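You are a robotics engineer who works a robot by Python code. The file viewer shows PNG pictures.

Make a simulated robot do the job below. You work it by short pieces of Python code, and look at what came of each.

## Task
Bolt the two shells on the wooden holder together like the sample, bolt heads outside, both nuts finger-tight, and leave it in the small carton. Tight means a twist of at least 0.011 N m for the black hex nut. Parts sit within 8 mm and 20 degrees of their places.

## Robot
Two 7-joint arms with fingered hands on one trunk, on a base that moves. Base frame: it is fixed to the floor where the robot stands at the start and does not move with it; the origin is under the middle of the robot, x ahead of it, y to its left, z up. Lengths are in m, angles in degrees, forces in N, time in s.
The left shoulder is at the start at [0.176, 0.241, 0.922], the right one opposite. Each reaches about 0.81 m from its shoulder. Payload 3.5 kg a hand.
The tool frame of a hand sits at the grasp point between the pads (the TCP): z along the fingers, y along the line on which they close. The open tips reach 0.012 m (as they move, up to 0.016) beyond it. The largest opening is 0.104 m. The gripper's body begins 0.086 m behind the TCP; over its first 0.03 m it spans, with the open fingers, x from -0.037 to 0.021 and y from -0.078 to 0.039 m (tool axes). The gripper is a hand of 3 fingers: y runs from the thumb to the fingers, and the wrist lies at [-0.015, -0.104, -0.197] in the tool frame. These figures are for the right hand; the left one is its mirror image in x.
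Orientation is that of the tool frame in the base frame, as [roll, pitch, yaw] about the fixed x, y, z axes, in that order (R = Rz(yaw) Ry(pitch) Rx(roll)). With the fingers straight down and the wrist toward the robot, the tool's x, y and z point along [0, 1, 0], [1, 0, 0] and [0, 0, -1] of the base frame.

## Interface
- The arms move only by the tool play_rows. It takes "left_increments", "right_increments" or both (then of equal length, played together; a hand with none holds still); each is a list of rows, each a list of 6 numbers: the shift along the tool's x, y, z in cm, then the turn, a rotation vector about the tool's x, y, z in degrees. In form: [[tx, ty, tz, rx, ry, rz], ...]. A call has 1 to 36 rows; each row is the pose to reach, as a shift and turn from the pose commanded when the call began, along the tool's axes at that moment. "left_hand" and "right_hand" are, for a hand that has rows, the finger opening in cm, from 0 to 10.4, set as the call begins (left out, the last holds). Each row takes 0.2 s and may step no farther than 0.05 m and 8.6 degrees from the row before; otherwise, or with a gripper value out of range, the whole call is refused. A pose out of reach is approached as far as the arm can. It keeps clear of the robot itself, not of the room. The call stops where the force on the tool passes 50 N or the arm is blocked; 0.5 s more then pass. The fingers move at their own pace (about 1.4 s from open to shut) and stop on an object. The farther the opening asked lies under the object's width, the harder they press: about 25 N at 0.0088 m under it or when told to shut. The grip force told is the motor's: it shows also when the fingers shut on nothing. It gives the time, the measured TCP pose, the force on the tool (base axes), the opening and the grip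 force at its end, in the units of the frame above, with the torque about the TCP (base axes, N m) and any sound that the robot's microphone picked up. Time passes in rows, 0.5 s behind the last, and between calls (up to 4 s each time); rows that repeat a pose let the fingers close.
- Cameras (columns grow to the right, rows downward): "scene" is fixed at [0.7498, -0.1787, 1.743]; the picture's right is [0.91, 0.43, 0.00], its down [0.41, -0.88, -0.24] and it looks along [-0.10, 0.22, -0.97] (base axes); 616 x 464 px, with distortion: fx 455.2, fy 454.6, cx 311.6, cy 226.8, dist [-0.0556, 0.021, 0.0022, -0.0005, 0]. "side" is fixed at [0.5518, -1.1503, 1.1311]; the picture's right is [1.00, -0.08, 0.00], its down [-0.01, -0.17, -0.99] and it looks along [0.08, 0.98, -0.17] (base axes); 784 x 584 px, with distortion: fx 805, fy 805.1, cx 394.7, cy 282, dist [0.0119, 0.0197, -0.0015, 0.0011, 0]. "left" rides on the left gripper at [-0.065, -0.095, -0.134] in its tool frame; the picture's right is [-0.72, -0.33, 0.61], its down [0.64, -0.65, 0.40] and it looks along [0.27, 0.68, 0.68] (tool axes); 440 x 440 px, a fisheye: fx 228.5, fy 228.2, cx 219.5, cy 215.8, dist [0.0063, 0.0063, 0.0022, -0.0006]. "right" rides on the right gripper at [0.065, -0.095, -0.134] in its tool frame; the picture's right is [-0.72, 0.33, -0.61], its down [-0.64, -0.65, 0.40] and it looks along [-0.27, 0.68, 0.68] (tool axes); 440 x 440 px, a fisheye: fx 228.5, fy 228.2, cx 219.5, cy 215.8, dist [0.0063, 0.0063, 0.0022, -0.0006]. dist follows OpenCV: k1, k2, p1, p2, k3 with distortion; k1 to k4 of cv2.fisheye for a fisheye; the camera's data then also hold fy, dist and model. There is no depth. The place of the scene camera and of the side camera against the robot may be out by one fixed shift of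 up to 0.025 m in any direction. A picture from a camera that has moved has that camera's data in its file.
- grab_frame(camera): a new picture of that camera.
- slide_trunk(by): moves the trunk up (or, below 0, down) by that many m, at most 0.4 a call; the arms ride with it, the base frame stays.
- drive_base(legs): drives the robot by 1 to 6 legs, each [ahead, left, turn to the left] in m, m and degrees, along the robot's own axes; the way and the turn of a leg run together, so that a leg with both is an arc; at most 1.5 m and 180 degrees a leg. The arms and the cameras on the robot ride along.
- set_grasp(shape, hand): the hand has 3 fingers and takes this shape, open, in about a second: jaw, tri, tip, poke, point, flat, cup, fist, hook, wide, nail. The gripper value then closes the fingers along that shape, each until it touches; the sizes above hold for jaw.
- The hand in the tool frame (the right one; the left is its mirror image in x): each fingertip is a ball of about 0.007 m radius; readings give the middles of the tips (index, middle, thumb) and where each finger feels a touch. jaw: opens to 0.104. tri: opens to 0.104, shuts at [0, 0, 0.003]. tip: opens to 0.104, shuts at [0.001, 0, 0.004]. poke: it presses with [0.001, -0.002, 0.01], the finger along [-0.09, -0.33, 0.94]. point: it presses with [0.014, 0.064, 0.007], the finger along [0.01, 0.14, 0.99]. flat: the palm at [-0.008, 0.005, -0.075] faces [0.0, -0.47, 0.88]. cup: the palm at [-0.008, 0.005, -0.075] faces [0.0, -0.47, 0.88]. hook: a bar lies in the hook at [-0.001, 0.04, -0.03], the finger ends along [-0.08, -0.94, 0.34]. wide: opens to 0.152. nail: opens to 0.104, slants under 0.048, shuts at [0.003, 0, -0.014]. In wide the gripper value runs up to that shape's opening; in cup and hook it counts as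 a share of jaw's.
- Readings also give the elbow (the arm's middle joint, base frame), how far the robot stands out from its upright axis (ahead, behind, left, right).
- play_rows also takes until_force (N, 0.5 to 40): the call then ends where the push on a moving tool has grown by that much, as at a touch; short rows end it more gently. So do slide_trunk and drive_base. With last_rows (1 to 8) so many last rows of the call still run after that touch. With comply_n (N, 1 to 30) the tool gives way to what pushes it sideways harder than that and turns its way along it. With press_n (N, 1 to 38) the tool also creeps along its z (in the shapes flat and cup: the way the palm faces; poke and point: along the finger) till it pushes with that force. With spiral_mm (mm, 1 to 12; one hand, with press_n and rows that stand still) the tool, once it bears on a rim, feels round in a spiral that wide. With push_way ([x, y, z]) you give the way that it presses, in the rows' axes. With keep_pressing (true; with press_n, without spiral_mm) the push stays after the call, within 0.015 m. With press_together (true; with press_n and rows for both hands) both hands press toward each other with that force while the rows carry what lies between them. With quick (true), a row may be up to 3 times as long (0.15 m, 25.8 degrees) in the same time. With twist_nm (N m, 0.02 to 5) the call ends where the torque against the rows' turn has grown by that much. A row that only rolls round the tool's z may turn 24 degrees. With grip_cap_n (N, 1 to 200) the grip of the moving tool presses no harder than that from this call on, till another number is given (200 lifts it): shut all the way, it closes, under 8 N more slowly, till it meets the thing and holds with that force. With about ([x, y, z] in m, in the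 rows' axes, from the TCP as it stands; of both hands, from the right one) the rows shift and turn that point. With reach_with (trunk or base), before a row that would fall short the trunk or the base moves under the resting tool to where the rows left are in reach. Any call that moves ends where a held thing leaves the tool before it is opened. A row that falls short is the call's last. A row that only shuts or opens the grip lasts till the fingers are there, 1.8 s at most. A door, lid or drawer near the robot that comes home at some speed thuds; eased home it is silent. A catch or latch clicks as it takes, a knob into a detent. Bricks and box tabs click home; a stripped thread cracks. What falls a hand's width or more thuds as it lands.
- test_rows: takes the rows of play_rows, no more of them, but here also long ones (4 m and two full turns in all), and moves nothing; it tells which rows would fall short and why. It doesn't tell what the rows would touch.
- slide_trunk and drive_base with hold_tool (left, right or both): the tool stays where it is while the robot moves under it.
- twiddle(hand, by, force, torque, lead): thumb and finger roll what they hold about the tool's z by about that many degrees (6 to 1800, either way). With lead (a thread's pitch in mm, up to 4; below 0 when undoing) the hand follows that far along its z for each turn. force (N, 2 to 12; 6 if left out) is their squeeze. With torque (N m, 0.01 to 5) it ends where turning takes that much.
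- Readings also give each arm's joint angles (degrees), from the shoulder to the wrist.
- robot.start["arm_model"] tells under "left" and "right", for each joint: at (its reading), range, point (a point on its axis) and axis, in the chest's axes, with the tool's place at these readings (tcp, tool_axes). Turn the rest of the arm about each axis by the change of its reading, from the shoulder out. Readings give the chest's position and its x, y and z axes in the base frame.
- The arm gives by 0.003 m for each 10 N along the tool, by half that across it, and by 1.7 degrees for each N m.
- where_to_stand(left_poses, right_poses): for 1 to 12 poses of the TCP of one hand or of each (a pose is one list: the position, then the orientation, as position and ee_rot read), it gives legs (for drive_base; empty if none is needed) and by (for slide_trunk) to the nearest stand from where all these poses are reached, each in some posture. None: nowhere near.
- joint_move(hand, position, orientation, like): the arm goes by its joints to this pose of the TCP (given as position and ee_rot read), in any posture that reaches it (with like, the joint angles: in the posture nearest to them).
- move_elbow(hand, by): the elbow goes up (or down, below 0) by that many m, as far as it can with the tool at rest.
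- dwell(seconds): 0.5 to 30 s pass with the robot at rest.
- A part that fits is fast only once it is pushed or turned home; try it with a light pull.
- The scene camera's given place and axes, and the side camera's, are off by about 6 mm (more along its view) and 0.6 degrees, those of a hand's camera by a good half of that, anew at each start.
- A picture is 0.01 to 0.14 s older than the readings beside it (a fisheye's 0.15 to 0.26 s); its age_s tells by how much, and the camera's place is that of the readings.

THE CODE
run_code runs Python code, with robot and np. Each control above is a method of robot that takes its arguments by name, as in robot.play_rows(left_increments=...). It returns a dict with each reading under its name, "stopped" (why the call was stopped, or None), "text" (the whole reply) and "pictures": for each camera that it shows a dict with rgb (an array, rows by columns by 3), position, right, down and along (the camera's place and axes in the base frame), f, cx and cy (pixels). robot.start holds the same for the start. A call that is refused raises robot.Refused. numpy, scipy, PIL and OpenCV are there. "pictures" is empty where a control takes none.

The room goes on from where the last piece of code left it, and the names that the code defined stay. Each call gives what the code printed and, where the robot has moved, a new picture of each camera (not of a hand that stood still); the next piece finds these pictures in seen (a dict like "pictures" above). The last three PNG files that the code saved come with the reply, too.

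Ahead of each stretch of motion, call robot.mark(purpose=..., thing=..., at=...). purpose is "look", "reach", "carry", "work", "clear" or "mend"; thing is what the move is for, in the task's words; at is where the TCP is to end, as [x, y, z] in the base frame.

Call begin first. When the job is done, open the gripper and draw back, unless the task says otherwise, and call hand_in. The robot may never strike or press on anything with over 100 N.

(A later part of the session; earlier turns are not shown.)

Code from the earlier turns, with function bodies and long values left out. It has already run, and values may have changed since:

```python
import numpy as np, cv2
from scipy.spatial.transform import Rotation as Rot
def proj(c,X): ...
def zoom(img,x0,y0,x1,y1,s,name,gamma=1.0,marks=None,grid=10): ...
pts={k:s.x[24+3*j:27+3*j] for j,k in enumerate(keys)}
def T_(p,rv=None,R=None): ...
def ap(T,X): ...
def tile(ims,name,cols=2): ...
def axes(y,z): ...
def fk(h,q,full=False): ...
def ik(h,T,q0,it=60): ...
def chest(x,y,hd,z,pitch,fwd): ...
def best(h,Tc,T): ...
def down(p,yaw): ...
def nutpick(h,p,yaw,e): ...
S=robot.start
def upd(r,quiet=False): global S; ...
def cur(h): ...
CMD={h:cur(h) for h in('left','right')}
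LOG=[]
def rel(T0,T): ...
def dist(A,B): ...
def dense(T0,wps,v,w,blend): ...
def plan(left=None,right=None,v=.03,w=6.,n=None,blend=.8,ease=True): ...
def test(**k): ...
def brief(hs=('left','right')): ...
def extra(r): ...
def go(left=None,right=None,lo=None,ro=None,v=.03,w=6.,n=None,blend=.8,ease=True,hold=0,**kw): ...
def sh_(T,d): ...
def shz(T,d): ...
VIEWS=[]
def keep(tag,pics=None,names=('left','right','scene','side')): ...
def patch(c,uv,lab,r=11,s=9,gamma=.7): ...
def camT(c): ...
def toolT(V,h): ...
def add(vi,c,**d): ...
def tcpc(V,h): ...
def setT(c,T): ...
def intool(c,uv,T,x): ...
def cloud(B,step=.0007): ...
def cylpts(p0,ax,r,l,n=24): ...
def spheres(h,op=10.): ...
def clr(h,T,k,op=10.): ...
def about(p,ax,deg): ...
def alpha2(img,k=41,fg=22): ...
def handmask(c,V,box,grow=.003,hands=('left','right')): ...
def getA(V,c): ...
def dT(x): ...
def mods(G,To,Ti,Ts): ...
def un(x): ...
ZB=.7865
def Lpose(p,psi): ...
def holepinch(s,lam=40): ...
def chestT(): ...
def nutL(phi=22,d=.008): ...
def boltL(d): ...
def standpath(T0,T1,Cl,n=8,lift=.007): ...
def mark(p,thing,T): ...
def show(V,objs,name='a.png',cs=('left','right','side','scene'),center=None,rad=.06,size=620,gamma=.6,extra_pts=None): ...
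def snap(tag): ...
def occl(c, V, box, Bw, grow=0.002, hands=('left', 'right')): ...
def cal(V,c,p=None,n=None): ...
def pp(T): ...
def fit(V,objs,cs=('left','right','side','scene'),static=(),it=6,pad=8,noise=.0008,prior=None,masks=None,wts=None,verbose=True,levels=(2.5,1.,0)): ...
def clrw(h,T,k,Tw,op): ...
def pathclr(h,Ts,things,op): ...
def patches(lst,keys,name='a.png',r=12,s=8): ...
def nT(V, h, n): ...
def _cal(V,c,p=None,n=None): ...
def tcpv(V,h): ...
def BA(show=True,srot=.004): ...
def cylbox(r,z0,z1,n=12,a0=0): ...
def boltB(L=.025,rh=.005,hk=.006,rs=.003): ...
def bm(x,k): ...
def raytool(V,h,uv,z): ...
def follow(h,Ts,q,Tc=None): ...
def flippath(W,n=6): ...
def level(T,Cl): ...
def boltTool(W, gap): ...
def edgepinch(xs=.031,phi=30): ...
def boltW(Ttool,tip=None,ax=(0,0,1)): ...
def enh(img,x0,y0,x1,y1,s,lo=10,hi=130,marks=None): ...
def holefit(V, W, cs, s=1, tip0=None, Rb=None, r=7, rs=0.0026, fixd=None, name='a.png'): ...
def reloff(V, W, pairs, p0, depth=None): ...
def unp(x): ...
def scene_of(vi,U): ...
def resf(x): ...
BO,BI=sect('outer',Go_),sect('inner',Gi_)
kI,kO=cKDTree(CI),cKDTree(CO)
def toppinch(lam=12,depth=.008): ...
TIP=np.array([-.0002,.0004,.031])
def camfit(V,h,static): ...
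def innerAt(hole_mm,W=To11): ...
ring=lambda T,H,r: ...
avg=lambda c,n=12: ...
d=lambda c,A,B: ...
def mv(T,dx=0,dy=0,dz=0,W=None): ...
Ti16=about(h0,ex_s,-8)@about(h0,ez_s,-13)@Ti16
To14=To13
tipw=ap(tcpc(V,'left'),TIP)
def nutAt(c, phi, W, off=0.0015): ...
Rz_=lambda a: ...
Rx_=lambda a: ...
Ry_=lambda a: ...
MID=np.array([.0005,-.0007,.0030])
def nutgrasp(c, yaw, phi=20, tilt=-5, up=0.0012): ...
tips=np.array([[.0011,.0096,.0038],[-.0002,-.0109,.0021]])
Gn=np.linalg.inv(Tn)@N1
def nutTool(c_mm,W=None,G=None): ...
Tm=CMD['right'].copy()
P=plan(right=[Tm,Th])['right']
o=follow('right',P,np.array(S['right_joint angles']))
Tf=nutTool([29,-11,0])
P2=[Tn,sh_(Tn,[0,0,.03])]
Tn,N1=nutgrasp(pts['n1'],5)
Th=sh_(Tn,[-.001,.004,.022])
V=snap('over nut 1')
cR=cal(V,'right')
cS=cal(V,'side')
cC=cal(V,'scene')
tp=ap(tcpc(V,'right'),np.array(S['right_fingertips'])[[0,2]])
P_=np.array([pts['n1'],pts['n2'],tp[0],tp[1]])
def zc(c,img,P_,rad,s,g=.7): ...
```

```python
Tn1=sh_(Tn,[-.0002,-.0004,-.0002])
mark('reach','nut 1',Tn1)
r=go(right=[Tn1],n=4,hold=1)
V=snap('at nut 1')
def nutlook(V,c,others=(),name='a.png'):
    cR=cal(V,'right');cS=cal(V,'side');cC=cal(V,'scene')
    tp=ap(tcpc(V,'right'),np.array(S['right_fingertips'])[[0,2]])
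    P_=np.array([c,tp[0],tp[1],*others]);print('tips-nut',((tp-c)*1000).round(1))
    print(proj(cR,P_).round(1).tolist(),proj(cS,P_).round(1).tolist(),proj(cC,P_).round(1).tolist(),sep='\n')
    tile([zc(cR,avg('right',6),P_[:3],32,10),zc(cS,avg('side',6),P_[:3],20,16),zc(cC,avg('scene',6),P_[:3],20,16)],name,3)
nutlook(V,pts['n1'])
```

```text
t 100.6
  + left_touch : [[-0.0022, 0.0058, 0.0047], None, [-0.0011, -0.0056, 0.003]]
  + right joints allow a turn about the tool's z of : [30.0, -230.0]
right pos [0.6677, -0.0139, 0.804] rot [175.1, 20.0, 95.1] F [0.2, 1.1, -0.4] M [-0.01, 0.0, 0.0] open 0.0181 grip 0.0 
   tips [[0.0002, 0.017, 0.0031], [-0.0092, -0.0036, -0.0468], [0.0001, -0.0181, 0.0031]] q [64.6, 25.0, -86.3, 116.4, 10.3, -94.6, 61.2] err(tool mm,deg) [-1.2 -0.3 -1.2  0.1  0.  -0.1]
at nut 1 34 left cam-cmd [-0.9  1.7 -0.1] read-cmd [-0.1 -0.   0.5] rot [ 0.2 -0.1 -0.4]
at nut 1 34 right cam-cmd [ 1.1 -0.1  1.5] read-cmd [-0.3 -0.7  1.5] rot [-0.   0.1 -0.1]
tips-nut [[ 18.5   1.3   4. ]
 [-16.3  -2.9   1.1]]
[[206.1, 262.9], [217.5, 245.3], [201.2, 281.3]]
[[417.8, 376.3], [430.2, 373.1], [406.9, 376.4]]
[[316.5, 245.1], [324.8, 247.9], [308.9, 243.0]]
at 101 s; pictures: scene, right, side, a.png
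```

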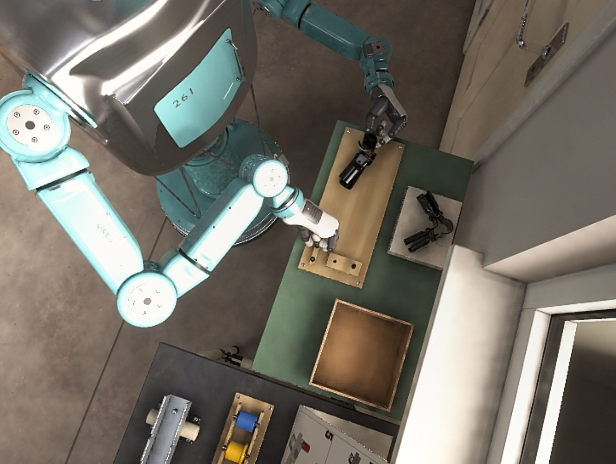

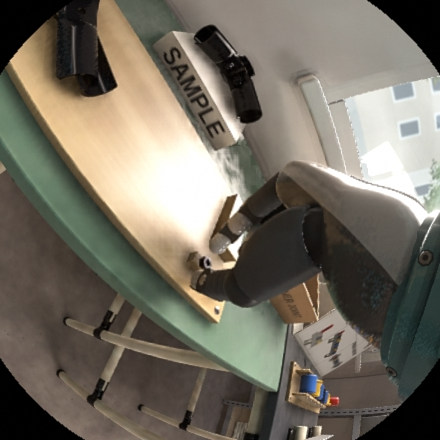

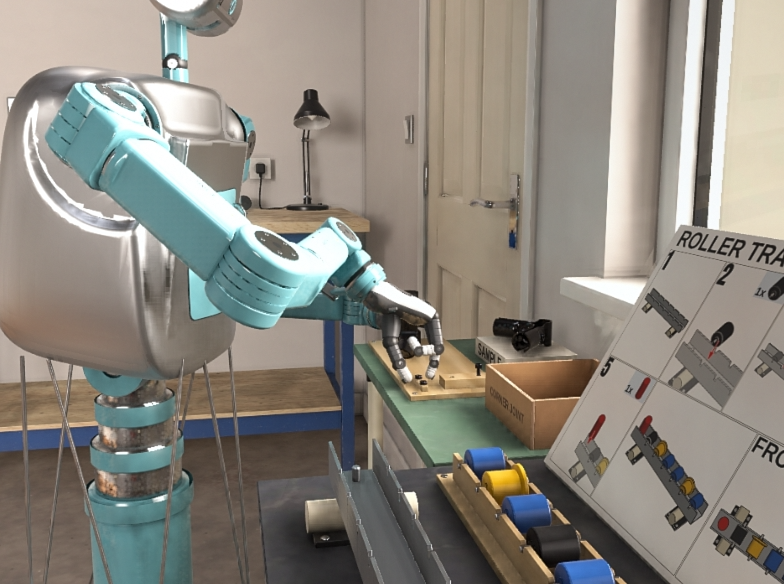

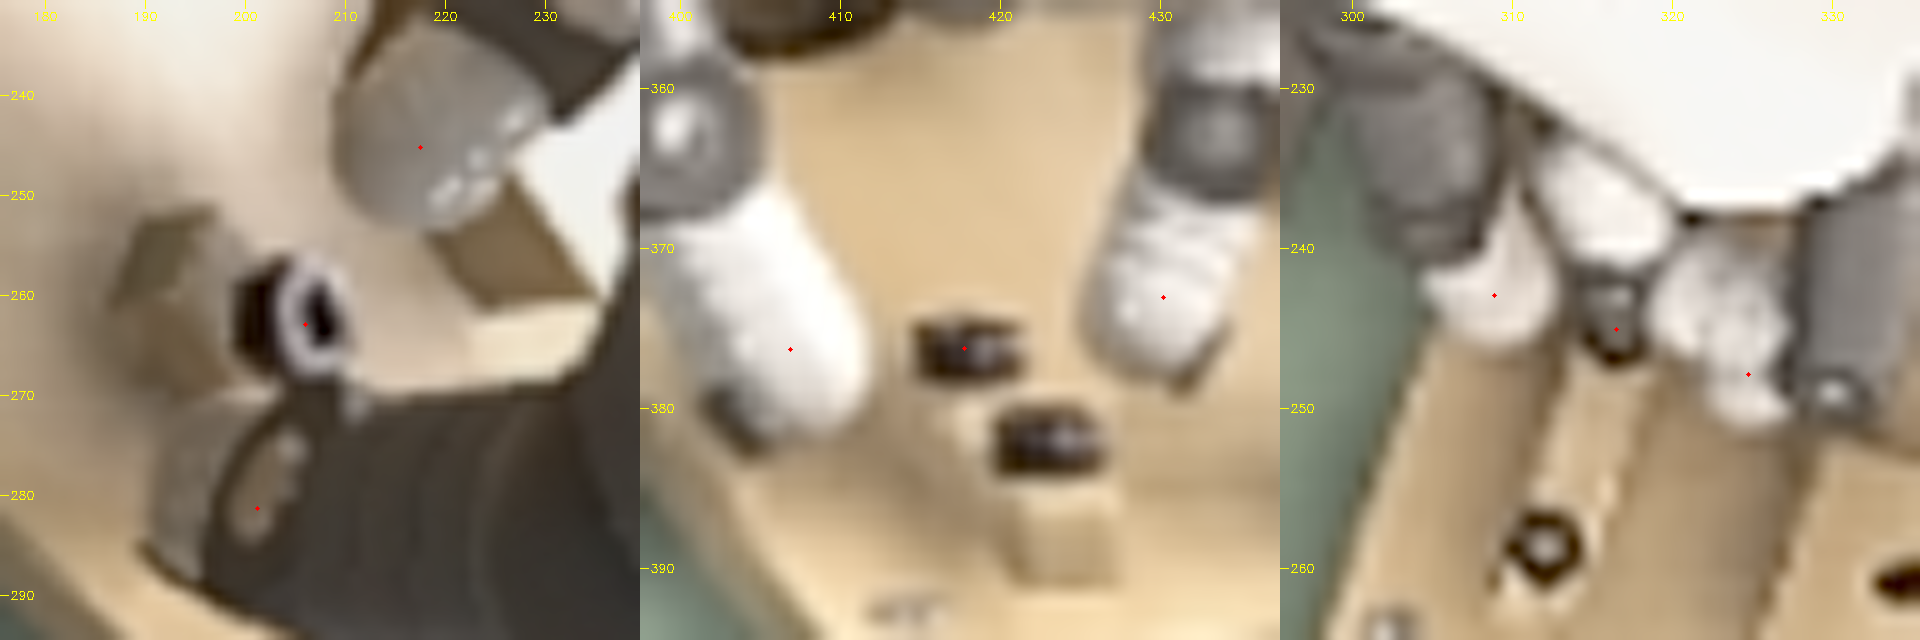

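View /workdir/runs/start0/a.png

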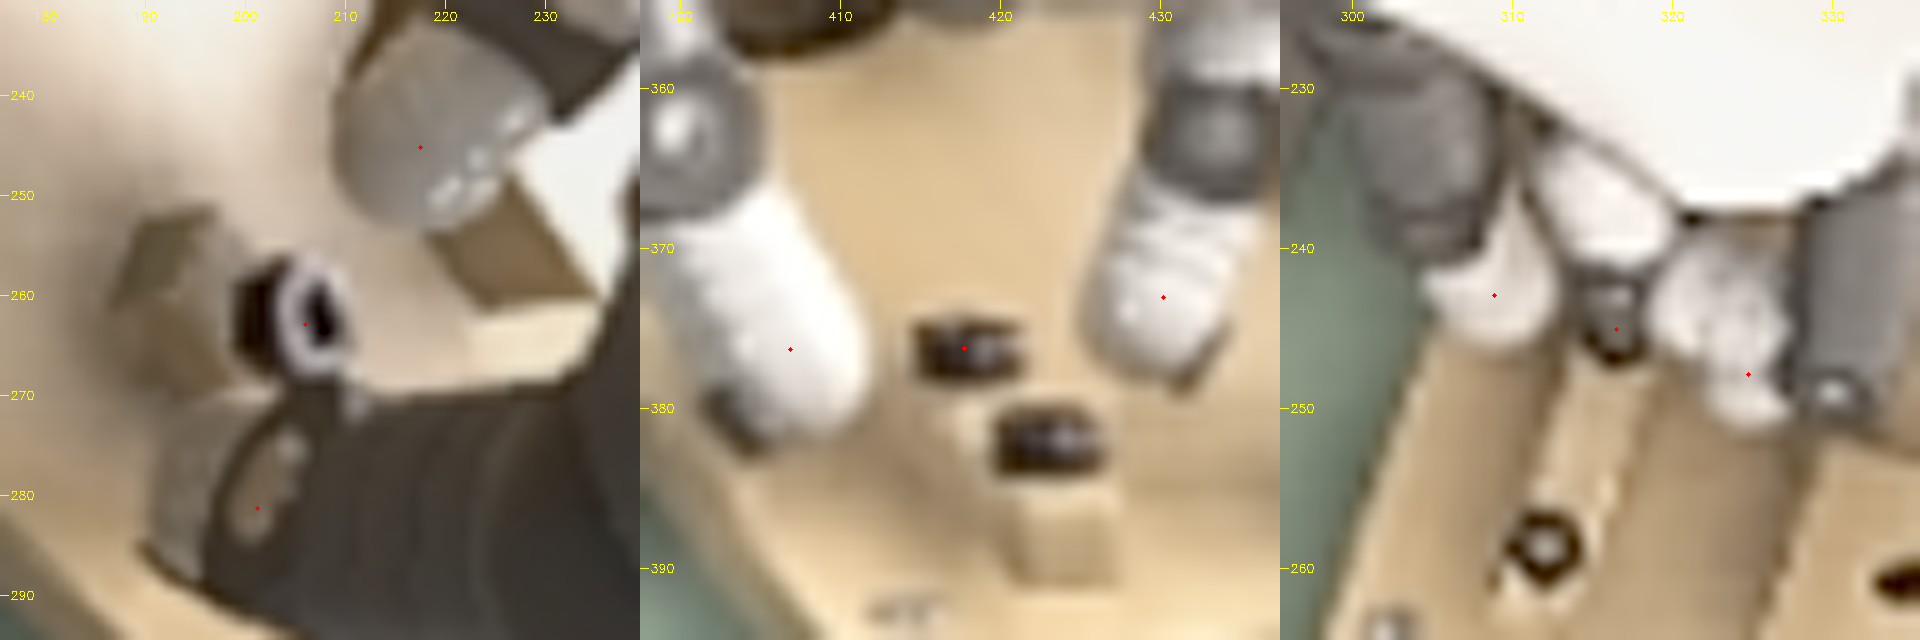

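```python
Tn2=sh_(Tn1,[-.0007,.0011,-.0013])
mark('reach','nut 1',Tn2)
r=go(right=[Tn2],n=1)
r=go(right=[Tn2],n=1,hold=3,ro=0,grip_cap_n=10)
V=snap('nut 1 pinched')
nutlook(V,pts['n1'])
```

```text
t 101.1
  + left_touch : [[-0.0021, 0.005, 0.0043], None, [-0.0014, -0.0049, 0.0031]]
  + right_touch : [None, None, [0.0044, -0.0216, 0.0129]]
  + right joints allow a turn about the tool's z of : [30.0, -230.0]
right pos [0.6682, -0.0127, 0.8022] rot [175.1, 19.8, 95.1] F [0.4, -0.1, 1.0] M [-0.03, -0.01, 0.0] open 0.0182 grip 0.1 
   tips [[0.0002, 0.017, 0.0031], [-0.0092, -0.0036, -0.0468], [0.0001, -0.0181, 0.0031]] q [64.5, 24.8, -86.4, 116.3, 10.2, -94.7, 61.3] err(tool mm,deg) [-1.   0.9 -0.6  0.1  0.2 -0.1]
t 103.0
  + left_mean force : [0.23, 0.26, 0.83]
  + left_touch : [[-0.0025, 0.0056, 0.0042], None, [-0.0016, -0.0052, 0.0029]]
  + right_mean force : [-0.51, 0.23, 0.21]
  + right_touch : [[0.0004, 0.0045, 0.0034], None, [-0.0005, -0.0049, 0.0029]]
  + right joints allow a turn about the tool's z of : [30.0, -230.0]
right pos [0.6681, -0.0127, 0.8021] rot [175.1, 19.8, 95.1] F [-0.8, 0.1, 0.4] M [0.02, 0.01, 0.0] open 0.0055 grip 9.8 
   tips [[0.0016, 0.0096, 0.0047], [-0.009, -0.0029, -0.0562], [-0.0009, -0.0096, 0.003]] q [64.5, 24.8, -86.4, 116.3, 10.2, -94.7, 61.3] err(tool mm,deg) [-0.9  0.8 -0.6  0.1  0.2 -0.1]
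nut 1 pinched 35 left cam-cmd [-0.9  1.7 -0.2] read-cmd [-0.1 -0.   0.4] rot [ 0.2 -0.1 -0.4]
nut 1 pinched 35 right cam-cmd [0.4 0.2 1.6] read-cmd [ 0.8 -0.6  0.9] rot [-0.   0.2 -0. ]
tips-nut [[ 9.8  2.6  0.2]
 [-9.2 -1.4  1.1]]
[[208.8, 262.8], [211.8, 251.8], [206.6, 272.6]]
[[417.8, 376.3], [424.2, 375.5], [411.6, 376.0]]
[[316.5, 245.1], [321.3, 246.0], [312.2, 243.8]]
at 103 s; pictures: scene, right, side, a.png
```

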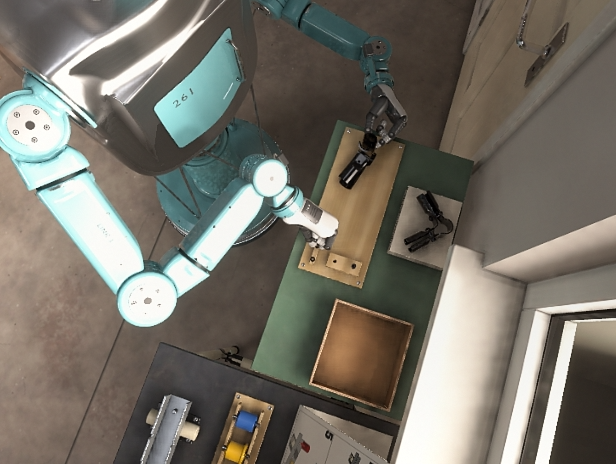

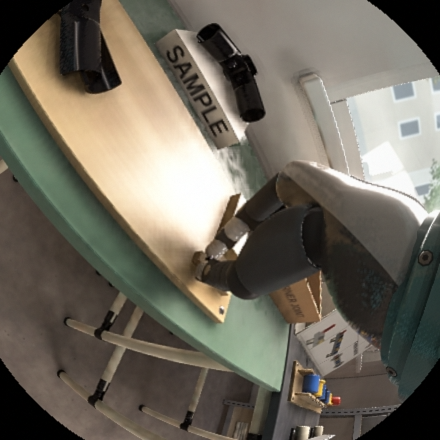

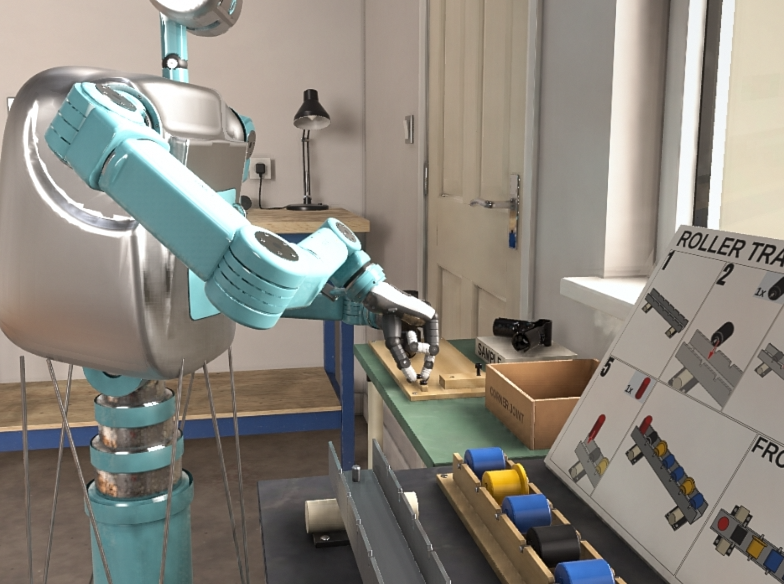

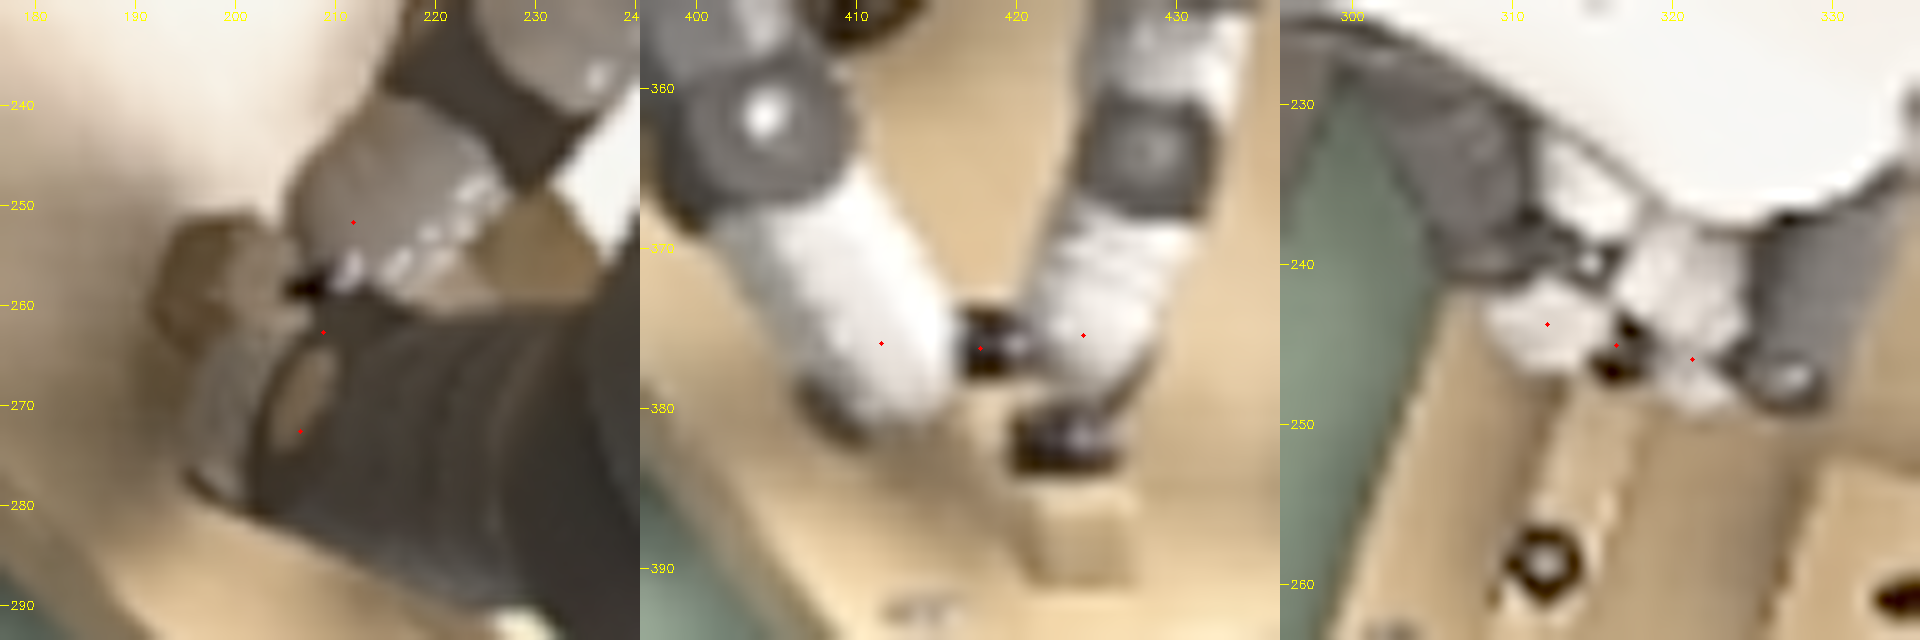

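```python
N1=down(pts['n1']+[.0003,0,.0004],7)
for T in(tcpc(V,'right'),cur('right'),CMD['right']):print((np.linalg.inv(T)@N1)[:3,3]*1000)
Gn=np.linalg.inv(CMD['right'])@N1;Gn[:3,3]=[0,-.0002,.0040]
Tf=nutTool([29,-23,0]);Tl=sh_(CMD['right'],[0,0,.015]);Tl2=sh_(CMD['right'],[0,.004,.04])
def slerpT(A,B,k,p=None):
    R=Rot.from_rotvec(k*Rot.from_matrix(B[:3,:3]@A[:3,:3].T).as_rotvec()).as_matrix()@A[:3,:3]
    return T_(A[:3,3]*(1-k)+k*B[:3,3] if p is None else p,R=R)
Tl2=slerpT(Tl,Tf,.1,Tl2[:3,3]);Tm=slerpT(Tl,Tf,.6,[.668,.08,.862]);Tp=mv(Tf,10,-28,0)
wps=[Tl,Tl2,Tm,Tp,Tf]
P=plan(right=wps,v=.025,w=6)['right'];o=follow('right',P,np.array(S['right_joint angles']))
for T,(q,e,m) in zip(P,o):print(T[:3,3].round(3),q.round(),round(e,4),round(m),clrw('right',T,kI,Ti16,6),round(clr('right',T,kO,6)[1]-ZB*1000))
test(right=wps,v=.025,w=6);
```

```text
[-0.1114054  -0.07198611  4.28594848]
[ 0.43836487 -0.31432345  3.27596373]
[-0.49297539  0.46353297  2.71682004]
[ 0.667 -0.012  0.807] [ 63.  24. -84. 117.   9. -96.  59.] 0.0 19 126.5 9
[ 0.667 -0.011  0.816] [ 62.  25. -81. 118.  10. -96.  58.] 0.0 19 132.1 19
[ 0.667 -0.01   0.829] [ 61.  26. -78. 120.  12. -96.  58.] 0.0 19 139.3 31
[ 0.667 -0.005  0.84 ] [ 60.  27. -74. 122.  14. -94.  60.] 0.0 21 141.6 42
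[0.667 0.005 0.844] [ 59.  28. -72. 123.  16. -91.  62.] 0.0 21 134.2 46
[0.668 0.016 0.847] [ 57.  29. -70. 123.  17. -87.  64.] 0.0 21 123.8 49
[0.668 0.027 0.85 ] [ 55.  29. -67. 124.  18. -84.  67.] 0.0 20 113.8 51
[0.668 0.038 0.852] [ 53.  30. -65. 124.  19. -80.  69.] 0.0 20 104.2 54
[0.668 0.049 0.855] [ 50.  30. -63. 124.  19. -76.  71.] 0.0 20 95.1 57
[0.668 0.06  0.857] [ 47.  29. -60. 124.  19. -72.  72.] 0.0 20 86.6 59
[0.668 0.071 0.86 ] [ 44.  29. -58. 124.  19. -68.  74.] 0.0 20 78.9 62
[0.668 0.083 0.861] [ 41.  28. -56. 123.  19. -64.  75.] 0.0 21 70.8 63
[0.668 0.095 0.859] [ 37.  27. -54. 122.  19. -59.  76.] 0.0 22 61.2 61
[0.669 0.107 0.856] [ 33.  25. -52. 120.  18. -53.  76.] 0.0 24 51.9 59
[0.669 0.119 0.853] [ 29.  23. -50. 118.  18. -48.  76.] 0.0 26 44.2 56
[0.669 0.131 0.85 ] [ 25.  21. -48. 115.  19. -42.  76.] 0.0 29 38.4 54
[0.669 0.143 0.847] [ 22.  19. -47. 113.  19. -36.  76.] 0.0 31 33.3 51
[0.67  0.156 0.844] [ 20.  16. -46. 110.  20. -31.  75.] 0.0 34 27.4 48
[0.671 0.169 0.84 ] [ 19.  14. -46. 107.  20. -29.  74.] 0.0 37 19.6 44
[0.673 0.179 0.836] [ 19.  12. -46. 105.  19. -28.  73.] 0.0 35 11.7 41
[0.673 0.184 0.834] [ 19.  11. -46. 105.  19. -28.  73.] 0.0 34 8.8 39
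21 every row is in reach
right fingertips at the last pose, as now bent (base frame): [[0.684, 0.186, 0.834], [0.659, 0.13, 0.845], [0.664, 0.189, 0.833]]
at 103 s; pictures: scene, side
```

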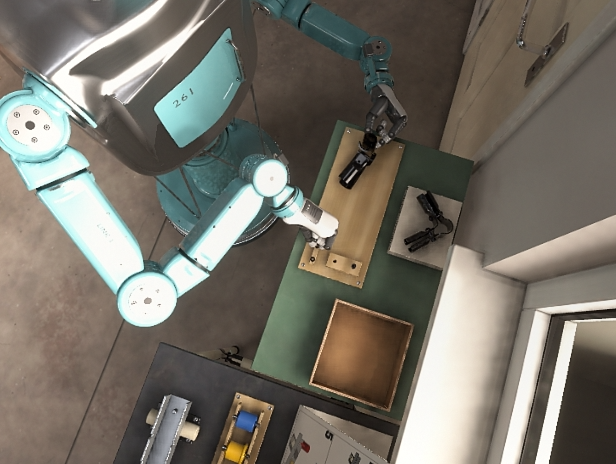

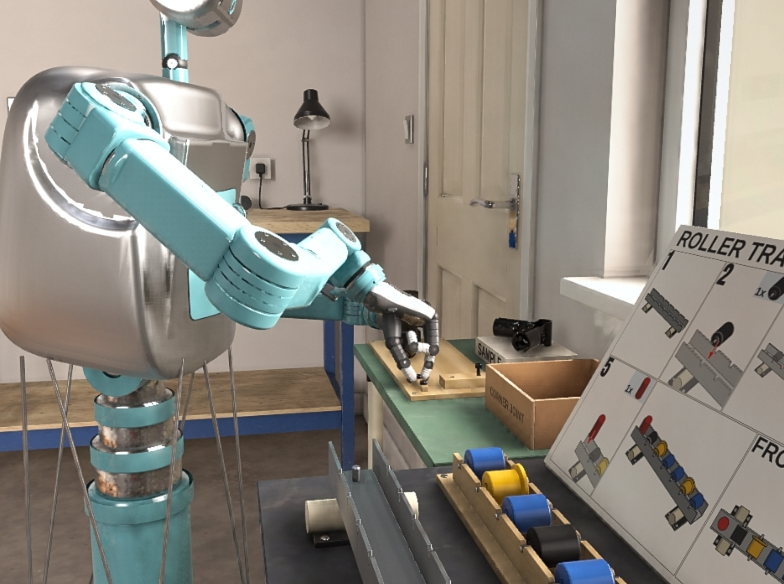

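```python
L0=sh_(CMD['left'],[0,0,.001])
rollL=lambda a,T=None:(L0 if T is None else T)@T_([0,0,0],R=Rz_(a))
Tf=nutTool([29,-26,0]);Tp=mv(Tf,9,-26,0)
wps=[Tl,Tl2,Tm,Tp,Tf]
mark('carry','nut 1',nutTool([29,-10,0]))
r=go(left=[L0,rollL(-25)],right=wps,v=.025,w=6,hold=1)
V=snap('nut before tip')
cR=cal(V,'right');cS=cal(V,'side');cC=cal(V,'scene')
tipw=ap(To14,np.array([29,-8,0])/1000);nw=(tcpc(V,'right')@Gn)[:3,3]
print('nut',ap(np.linalg.inv(To14),nw)*1000)
P_=np.array([tipw,nw]);print(proj(cR,P_).round(1).tolist(),proj(cS,P_).round(1).tolist(),proj(cC,P_).round(1).tolist(),proj(cal(V,'left'),P_).round(1).tolist(),sep='\n')
tile([zc(cR,avg('right',6),P_,40,8,.55),zc(cS,avg('side',6),P_,32,10,.55),zc(cC,avg('scene',6),P_,20,16,.55),zc(cal(V,'left'),avg('left',6),P_,53,6,.55)],'a.png',2)
```

```text
t 107.7
  + left_touch : [[-0.001, 0.0037, 0.0035], None, [-0.0019, -0.008, 0.0033]]
  + right_touch : [[0.0004, 0.005, 0.0032], None, [0.0002, -0.0055, 0.0027]]
  + left joints allow a turn about the tool's z of : [120.0, -170.0]
  + right joints allow a turn about the tool's z of : [150.0, -320.0]
left pos [0.68, 0.232, 0.8324] rot [-89.6, 64.9, 174.0] F [0.0, -0.5, -0.4] M [0.03, -0.01, 0.0] open 0.0083 grip 4.2 
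   tips [[-0.0011, 0.0102, 0.0042], [0.0088, -0.0033, -0.0575], [0.0002, -0.0119, 0.0031]] q [-5.7, 26.9, 1.2, 108.9, 93.5, -45.4, 38.1] err(tool mm,deg) [ 1.1 -0.1 -0.4  0.2 -0.1 -0.1]
right pos [0.6732, 0.1813, 0.8345] rot [179.7, -70.2, 78.4] F [-0.1, -0.5, -0.2] M [0.01, 0.03, -0.02] open 0.0061 grip 10.1 
   tips [[0.0007, 0.0094, 0.0038], [-0.0075, -0.0022, -0.0598], [-0.0009, -0.0096, 0.003]] q [26.4, 17.3, -56.5, 105.2, 6.2, -25.9, 95.2] err(tool mm,deg) [ 0.4  0.3 -0.3  0.  -0.1 -0.1]
nut before tip 36 left cam-cmd [-0.8  0.4 -0.6] read-cmd [-0.6  0.5 -1. ] rot [ 0.1  0.  -0.3]
nut before tip 36 right cam-cmd [-0.5  0.5  0.2] read-cmd [ 0.3 -0.2  0.5] rot [ 0.  -0.2 -0.1]
nut [ 29.19257137 -25.62028321   0.59090659]
[[191.6, 264.1], [209.4, 262.4]]
[[408.6, 322.3], [407.9, 324.5]]
[[363.6, 153.2], [359.1, 159.6]]
[[248.6, 266.9], [258.6, 272.2]]
at 108 s; pictures: scene, right, left, side, a.png
```

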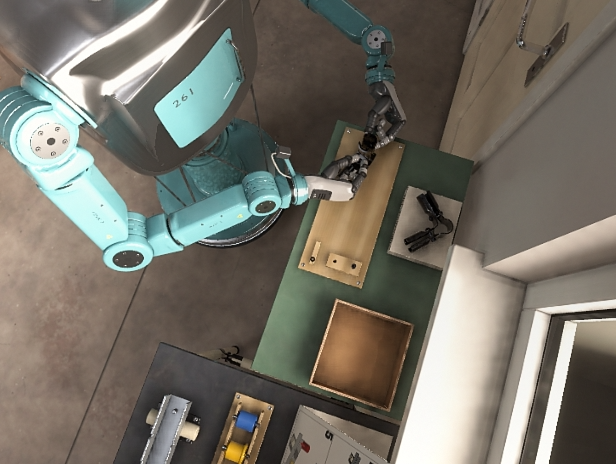

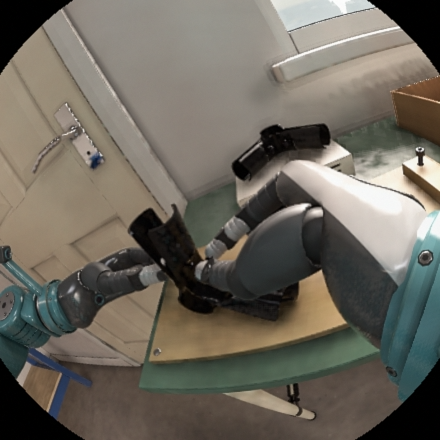

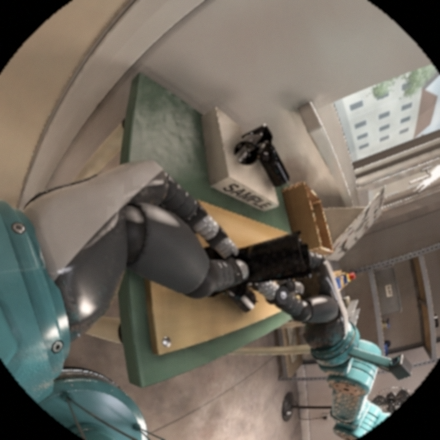

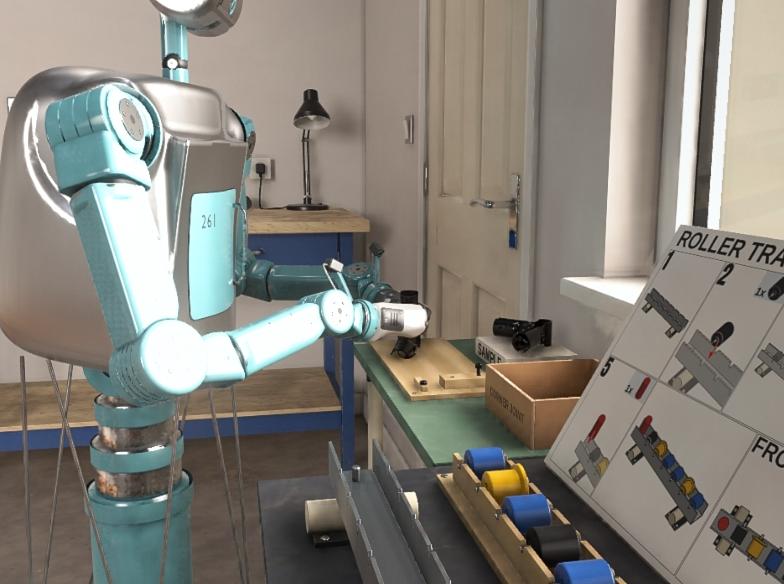

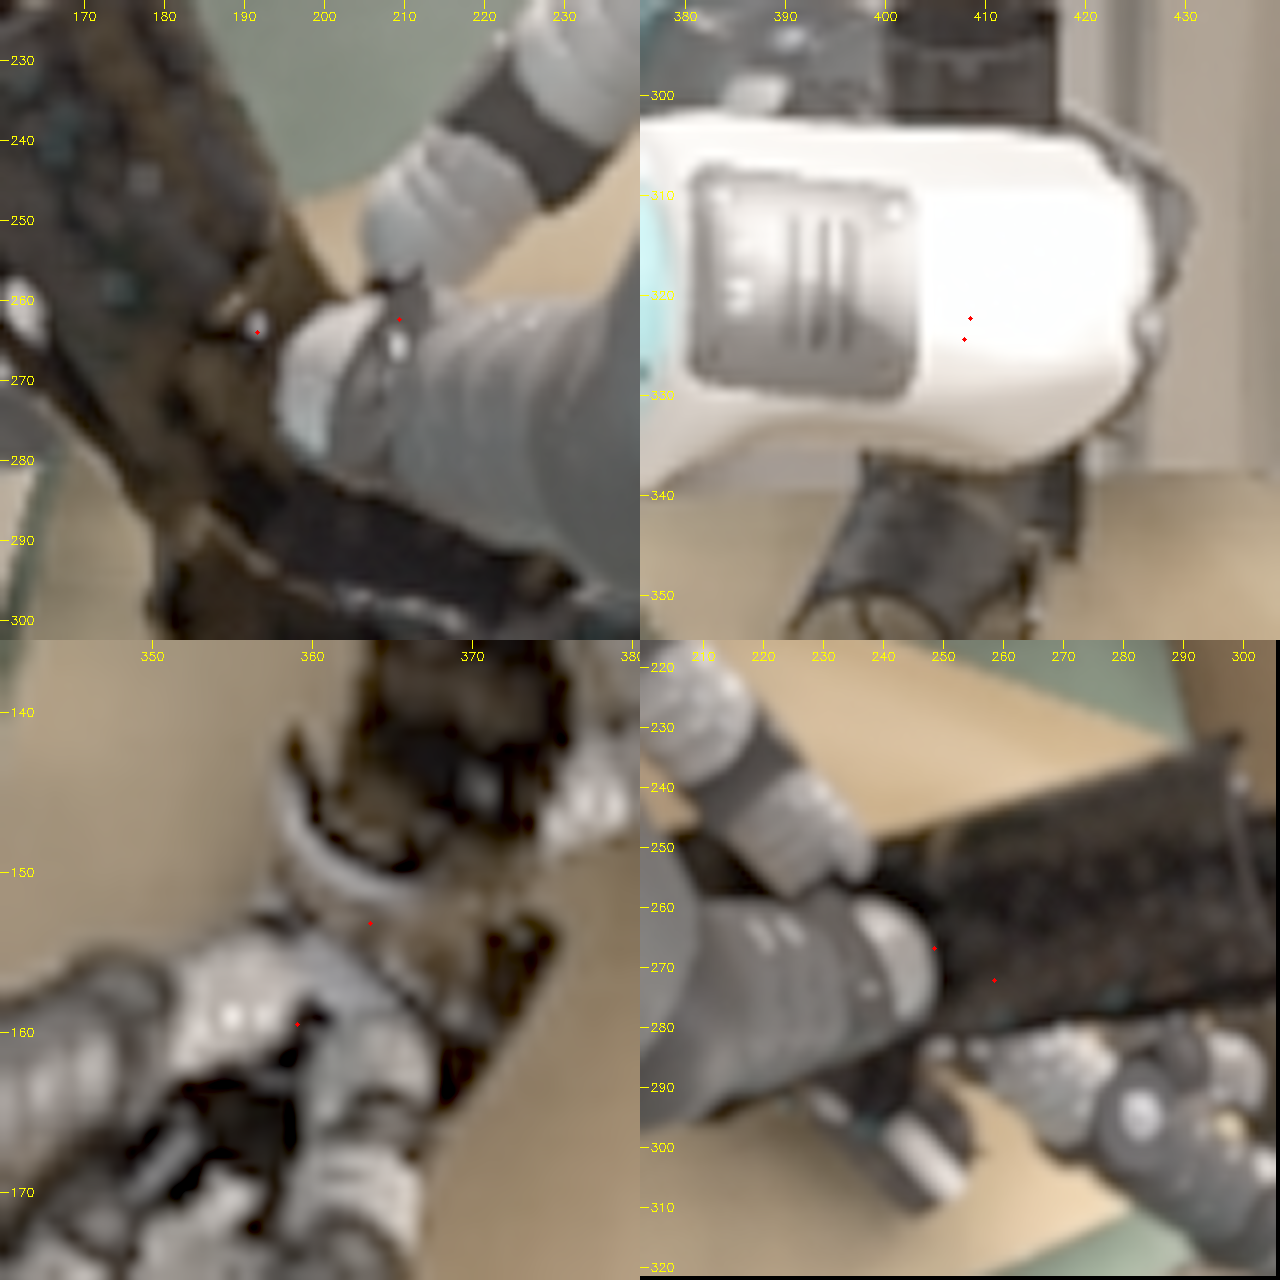

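```python
A_r=avg('right',16);A_l=avg('left',10)
ang=np.linspace(0,6.28,13)
ringW=lambda c,r:ap(To14,(np.array(c)+np.c_[r*np.cos(ang),0*ang,r*np.sin(ang)])/1000)
m=proj(cR,np.r_[ringW([29,-8,0],3),ringW([29,-3.5,0],3)])
tile([enh(A_r,176,246,218,284,18,5,130),enh(A_r,176,246,218,284,18,5,130,marks=m)],'a.png',2)
print(LOG[-1])
show(V,[ap(To14,BO),ap(Ti16,BI)],'c.png',rad=.06)
```

```text
t: 107.7
left_position: [0.68, 0.232, 0.8324]
left_ee_rot: [-89.6, 64.9, 174.0]
left_ft_force: [0.0, -0.5, -0.4]
left_ft_torque: [0.03, -0.01, 0.0]
left_opening: 0.0083
left_grip_force: 4.2
left_shape: tip
left_fingertips: [[-0.0011, 0.0102, 0.0042], [0.0088, -0.0033, -0.0575], [0.0002, -0.0119, 0.0031]]
left_touch: [[-0.001, 0.0037, 0.0035], -, [-0.0019, -0.008, 0.0033]]
left_joint angles: [-5.7, 26.9, 1.2, 108.9, 93.5, -45.4, 38.1]
left_elbow: [0.3359, 0.5168, 0.8813]
right_position: [0.6732, 0.1813, 0.8345]
right_ee_rot: [179.7, -70.2, 78.4]
right_ft_force: [-0.1, -0.5, -0.2]
right_ft_torque: [0.01, 0.03, -0.02]
right_opening: 0.0061
right_grip_force: 10.1
right_shape: tip
right_fingertips: [[0.0007, 0.0094, 0.0038], [-0.0075, -0.0022, -0.0598], [-0.0009, -0.0096, 0.003]]
right_touch: [[0.0004, 0.005, 0.0032], -, [0.0002, -0.0055, 0.0027]]
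right_joint angles: [26.4, 17.3, -56.5, 105.2, 6.2, -25.9, 95.2]
right_elbow: [0.333, -0.1811, 0.8711]
left joints allow a turn about the tool's z of: [120.0, -170.0]
right joints allow a turn about the tool's z of: [150.0, -320.0]
trunk travel left (down, up): [-0.245, 0.509]
robot x, y, heading: [0.2153, 0.16, -11.8]
stands out: [0.482, 0.24, 0.442, 0.374]
chest position: [0.2808, 0.1448, 1.1512]
chest axes: [[0.9634, -0.2027, -0.1755], [0.2059, 0.9786, 0.0], [0.1718, -0.0362, 0.9845]]
at 108 s; pictures: a.png, c.png
```

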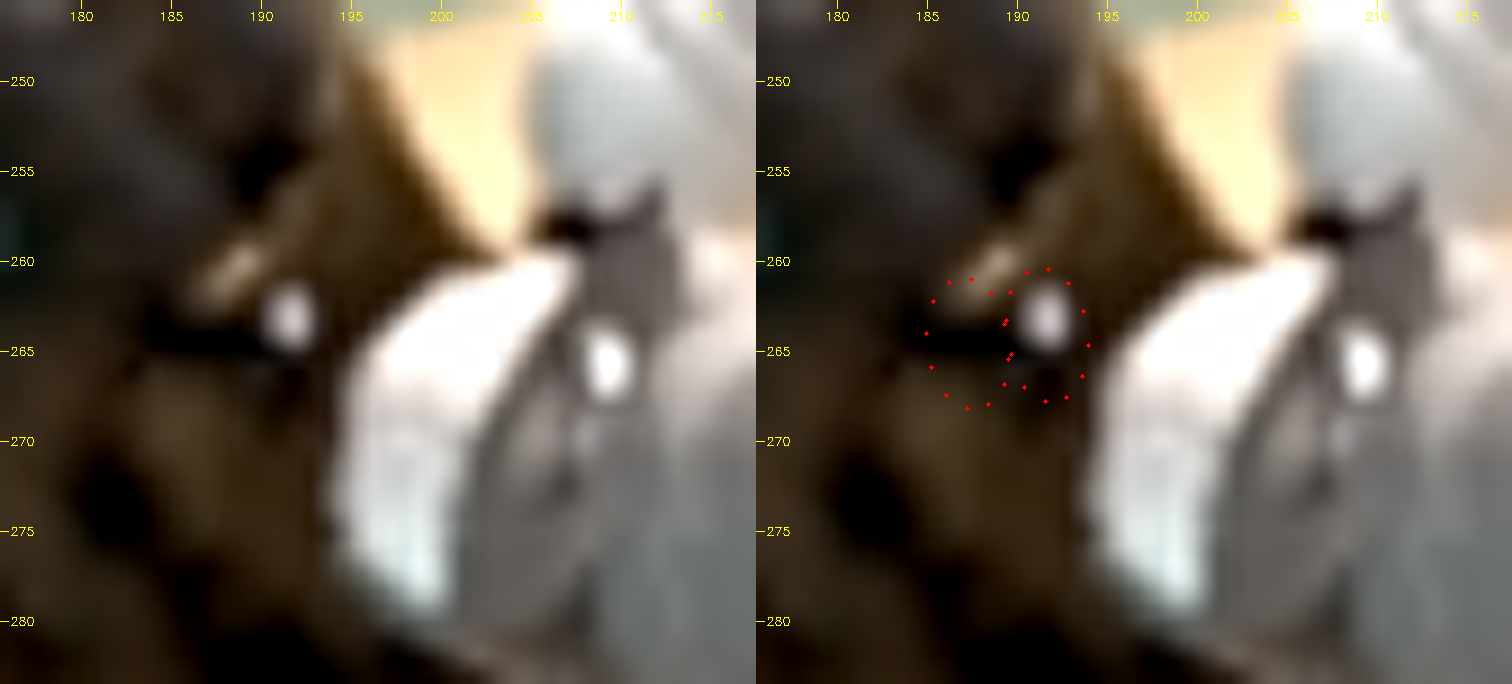

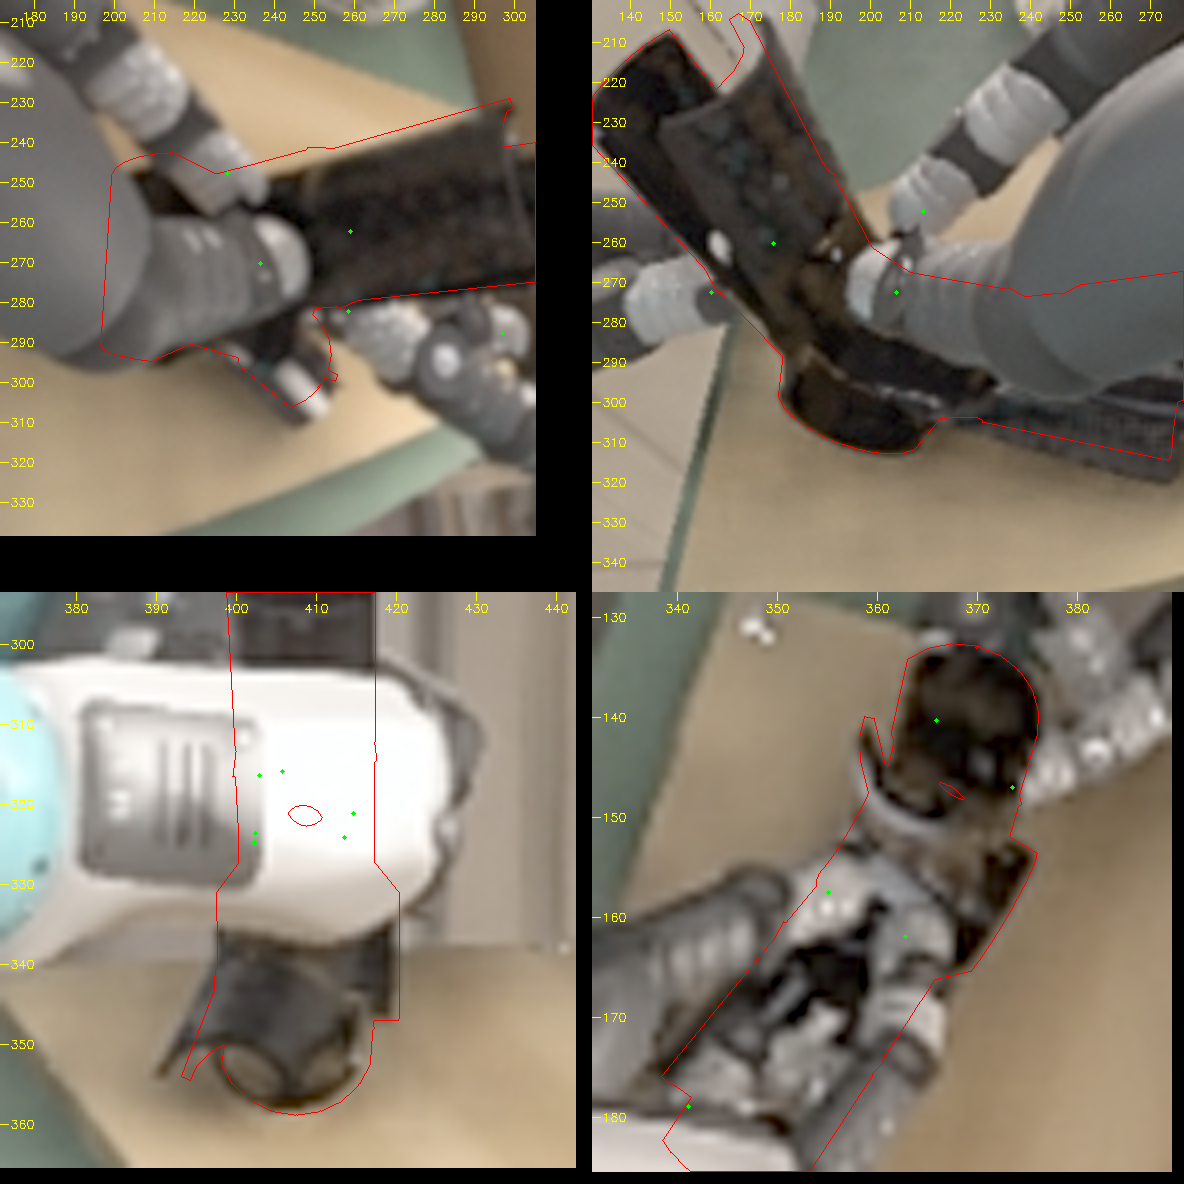

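```python
T0=CMD['right'].copy()
ys=[4,8,11,13,14,14.8,15.5,16.2,16.9,17.5]
seq=[mv(T0,-.2,y,0) for y in ys]
mark('carry','nut 1',seq[-1])
r=upd(robot.play_rows(right_increments=[rel(T0,T) for T in seq+[seq[-1]]*2],until_force=3),True);print(r['stopped']);extra(r)
CMD['right']=seq[-1] if not r['stopped'] else cur('right');brief()
V=snap('nut on tip')
def nutview(V,name='a.png'):
    cR=cal(V,'right');nw=(tcpc(V,'right')@Gn)[:3,3];print('nut',(ap(np.linalg.inv(To14),nw)*1000).round(1))
    tile([enh(avg('right',8),170,235,230,295,11,5,150),zoom(avg('scene',6),340,125,395,180,12,None,.55),zoom(avg('left',6),200,225,300,325,6,None,.55),zoom(avg('side',6),375,285,445,365,8,None,.55)],name,2)
nutview(V)
```

```text
stopped in row 12 (right hand): the force on the tool changed by as much as was asked; the commanded pose now lies on the row's line, as far along as the tool got
  + left_mean force : [-0.48, 2.16, -0.94]
  + left_touch : [[-0.0006, 0.004, 0.0037], None, [-0.0009, -0.0061, 0.004]]
  + right_mean force : [0.07, -2.69, 0.55]
  + right_touch : [[0.001, 0.0045, 0.0043], None, [-0.0002, -0.0066, 0.0034]]
  + right joints allow a turn about the tool's z of : [110.0, -320.0]
  + stopped in row 12 (right hand) : the force on the tool changed by as much as was asked; the commanded pose now lies on the row's line, as far along as the tool got
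STOPPED: stopped in row 12 (right hand): the force on the tool changed by as much as was asked; the commanded pose now lies on the row's line, as far along as the tool got
left pos [0.6813, 0.2338, 0.8329] rot [-89.6, 64.9, 174.0] F [0.2, 2.3, -0.8] M [0.01, -0.01, 0.0] open 0.0053 grip 9.2 
   tips [[-0.0013, 0.0077, 0.0042], [0.0095, -0.0035, -0.0588], [-0.001, -0.0105, 0.0028]] q [-5.7, 26.9, 1.4, 108.7, 93.7, -45.5, 37.9] err(tool mm,deg) [ 0.2  0.6 -2.4  0.2 -0.1 -0.1]
right pos [0.6758, 0.197, 0.8351] rot [179.6, -70.1, 78.7] F [0.8, -1.4, -0.6] M [-0.04, 0.02, 0.06] open 0.0054 grip 9.9 
   tips [[0.0007, 0.0094, 0.0038], [-0.0075, -0.0022, -0.0598], [-0.0009, -0.0096, 0.003]] q [27.0, 14.9, -57.6, 103.5, 3.8, -26.5, 96.8] err(tool mm,deg) [ 0. -0. -0.  0.  0. -0.]
nut on tip 37 left cam-cmd [ 0.   3.1 -0.9] read-cmd [ 0.7  2.3 -0.5] rot [ 0.   0.  -0.1]
nut on tip 37 right cam-cmd [1.  0.1 0.7] read-cmd [0. 0. 0.] rot [-0.1  0.1  0.1]
nut [ 30.7 -10.   -1.9]
at 111 s; pictures: scene, right, side, a.png
```

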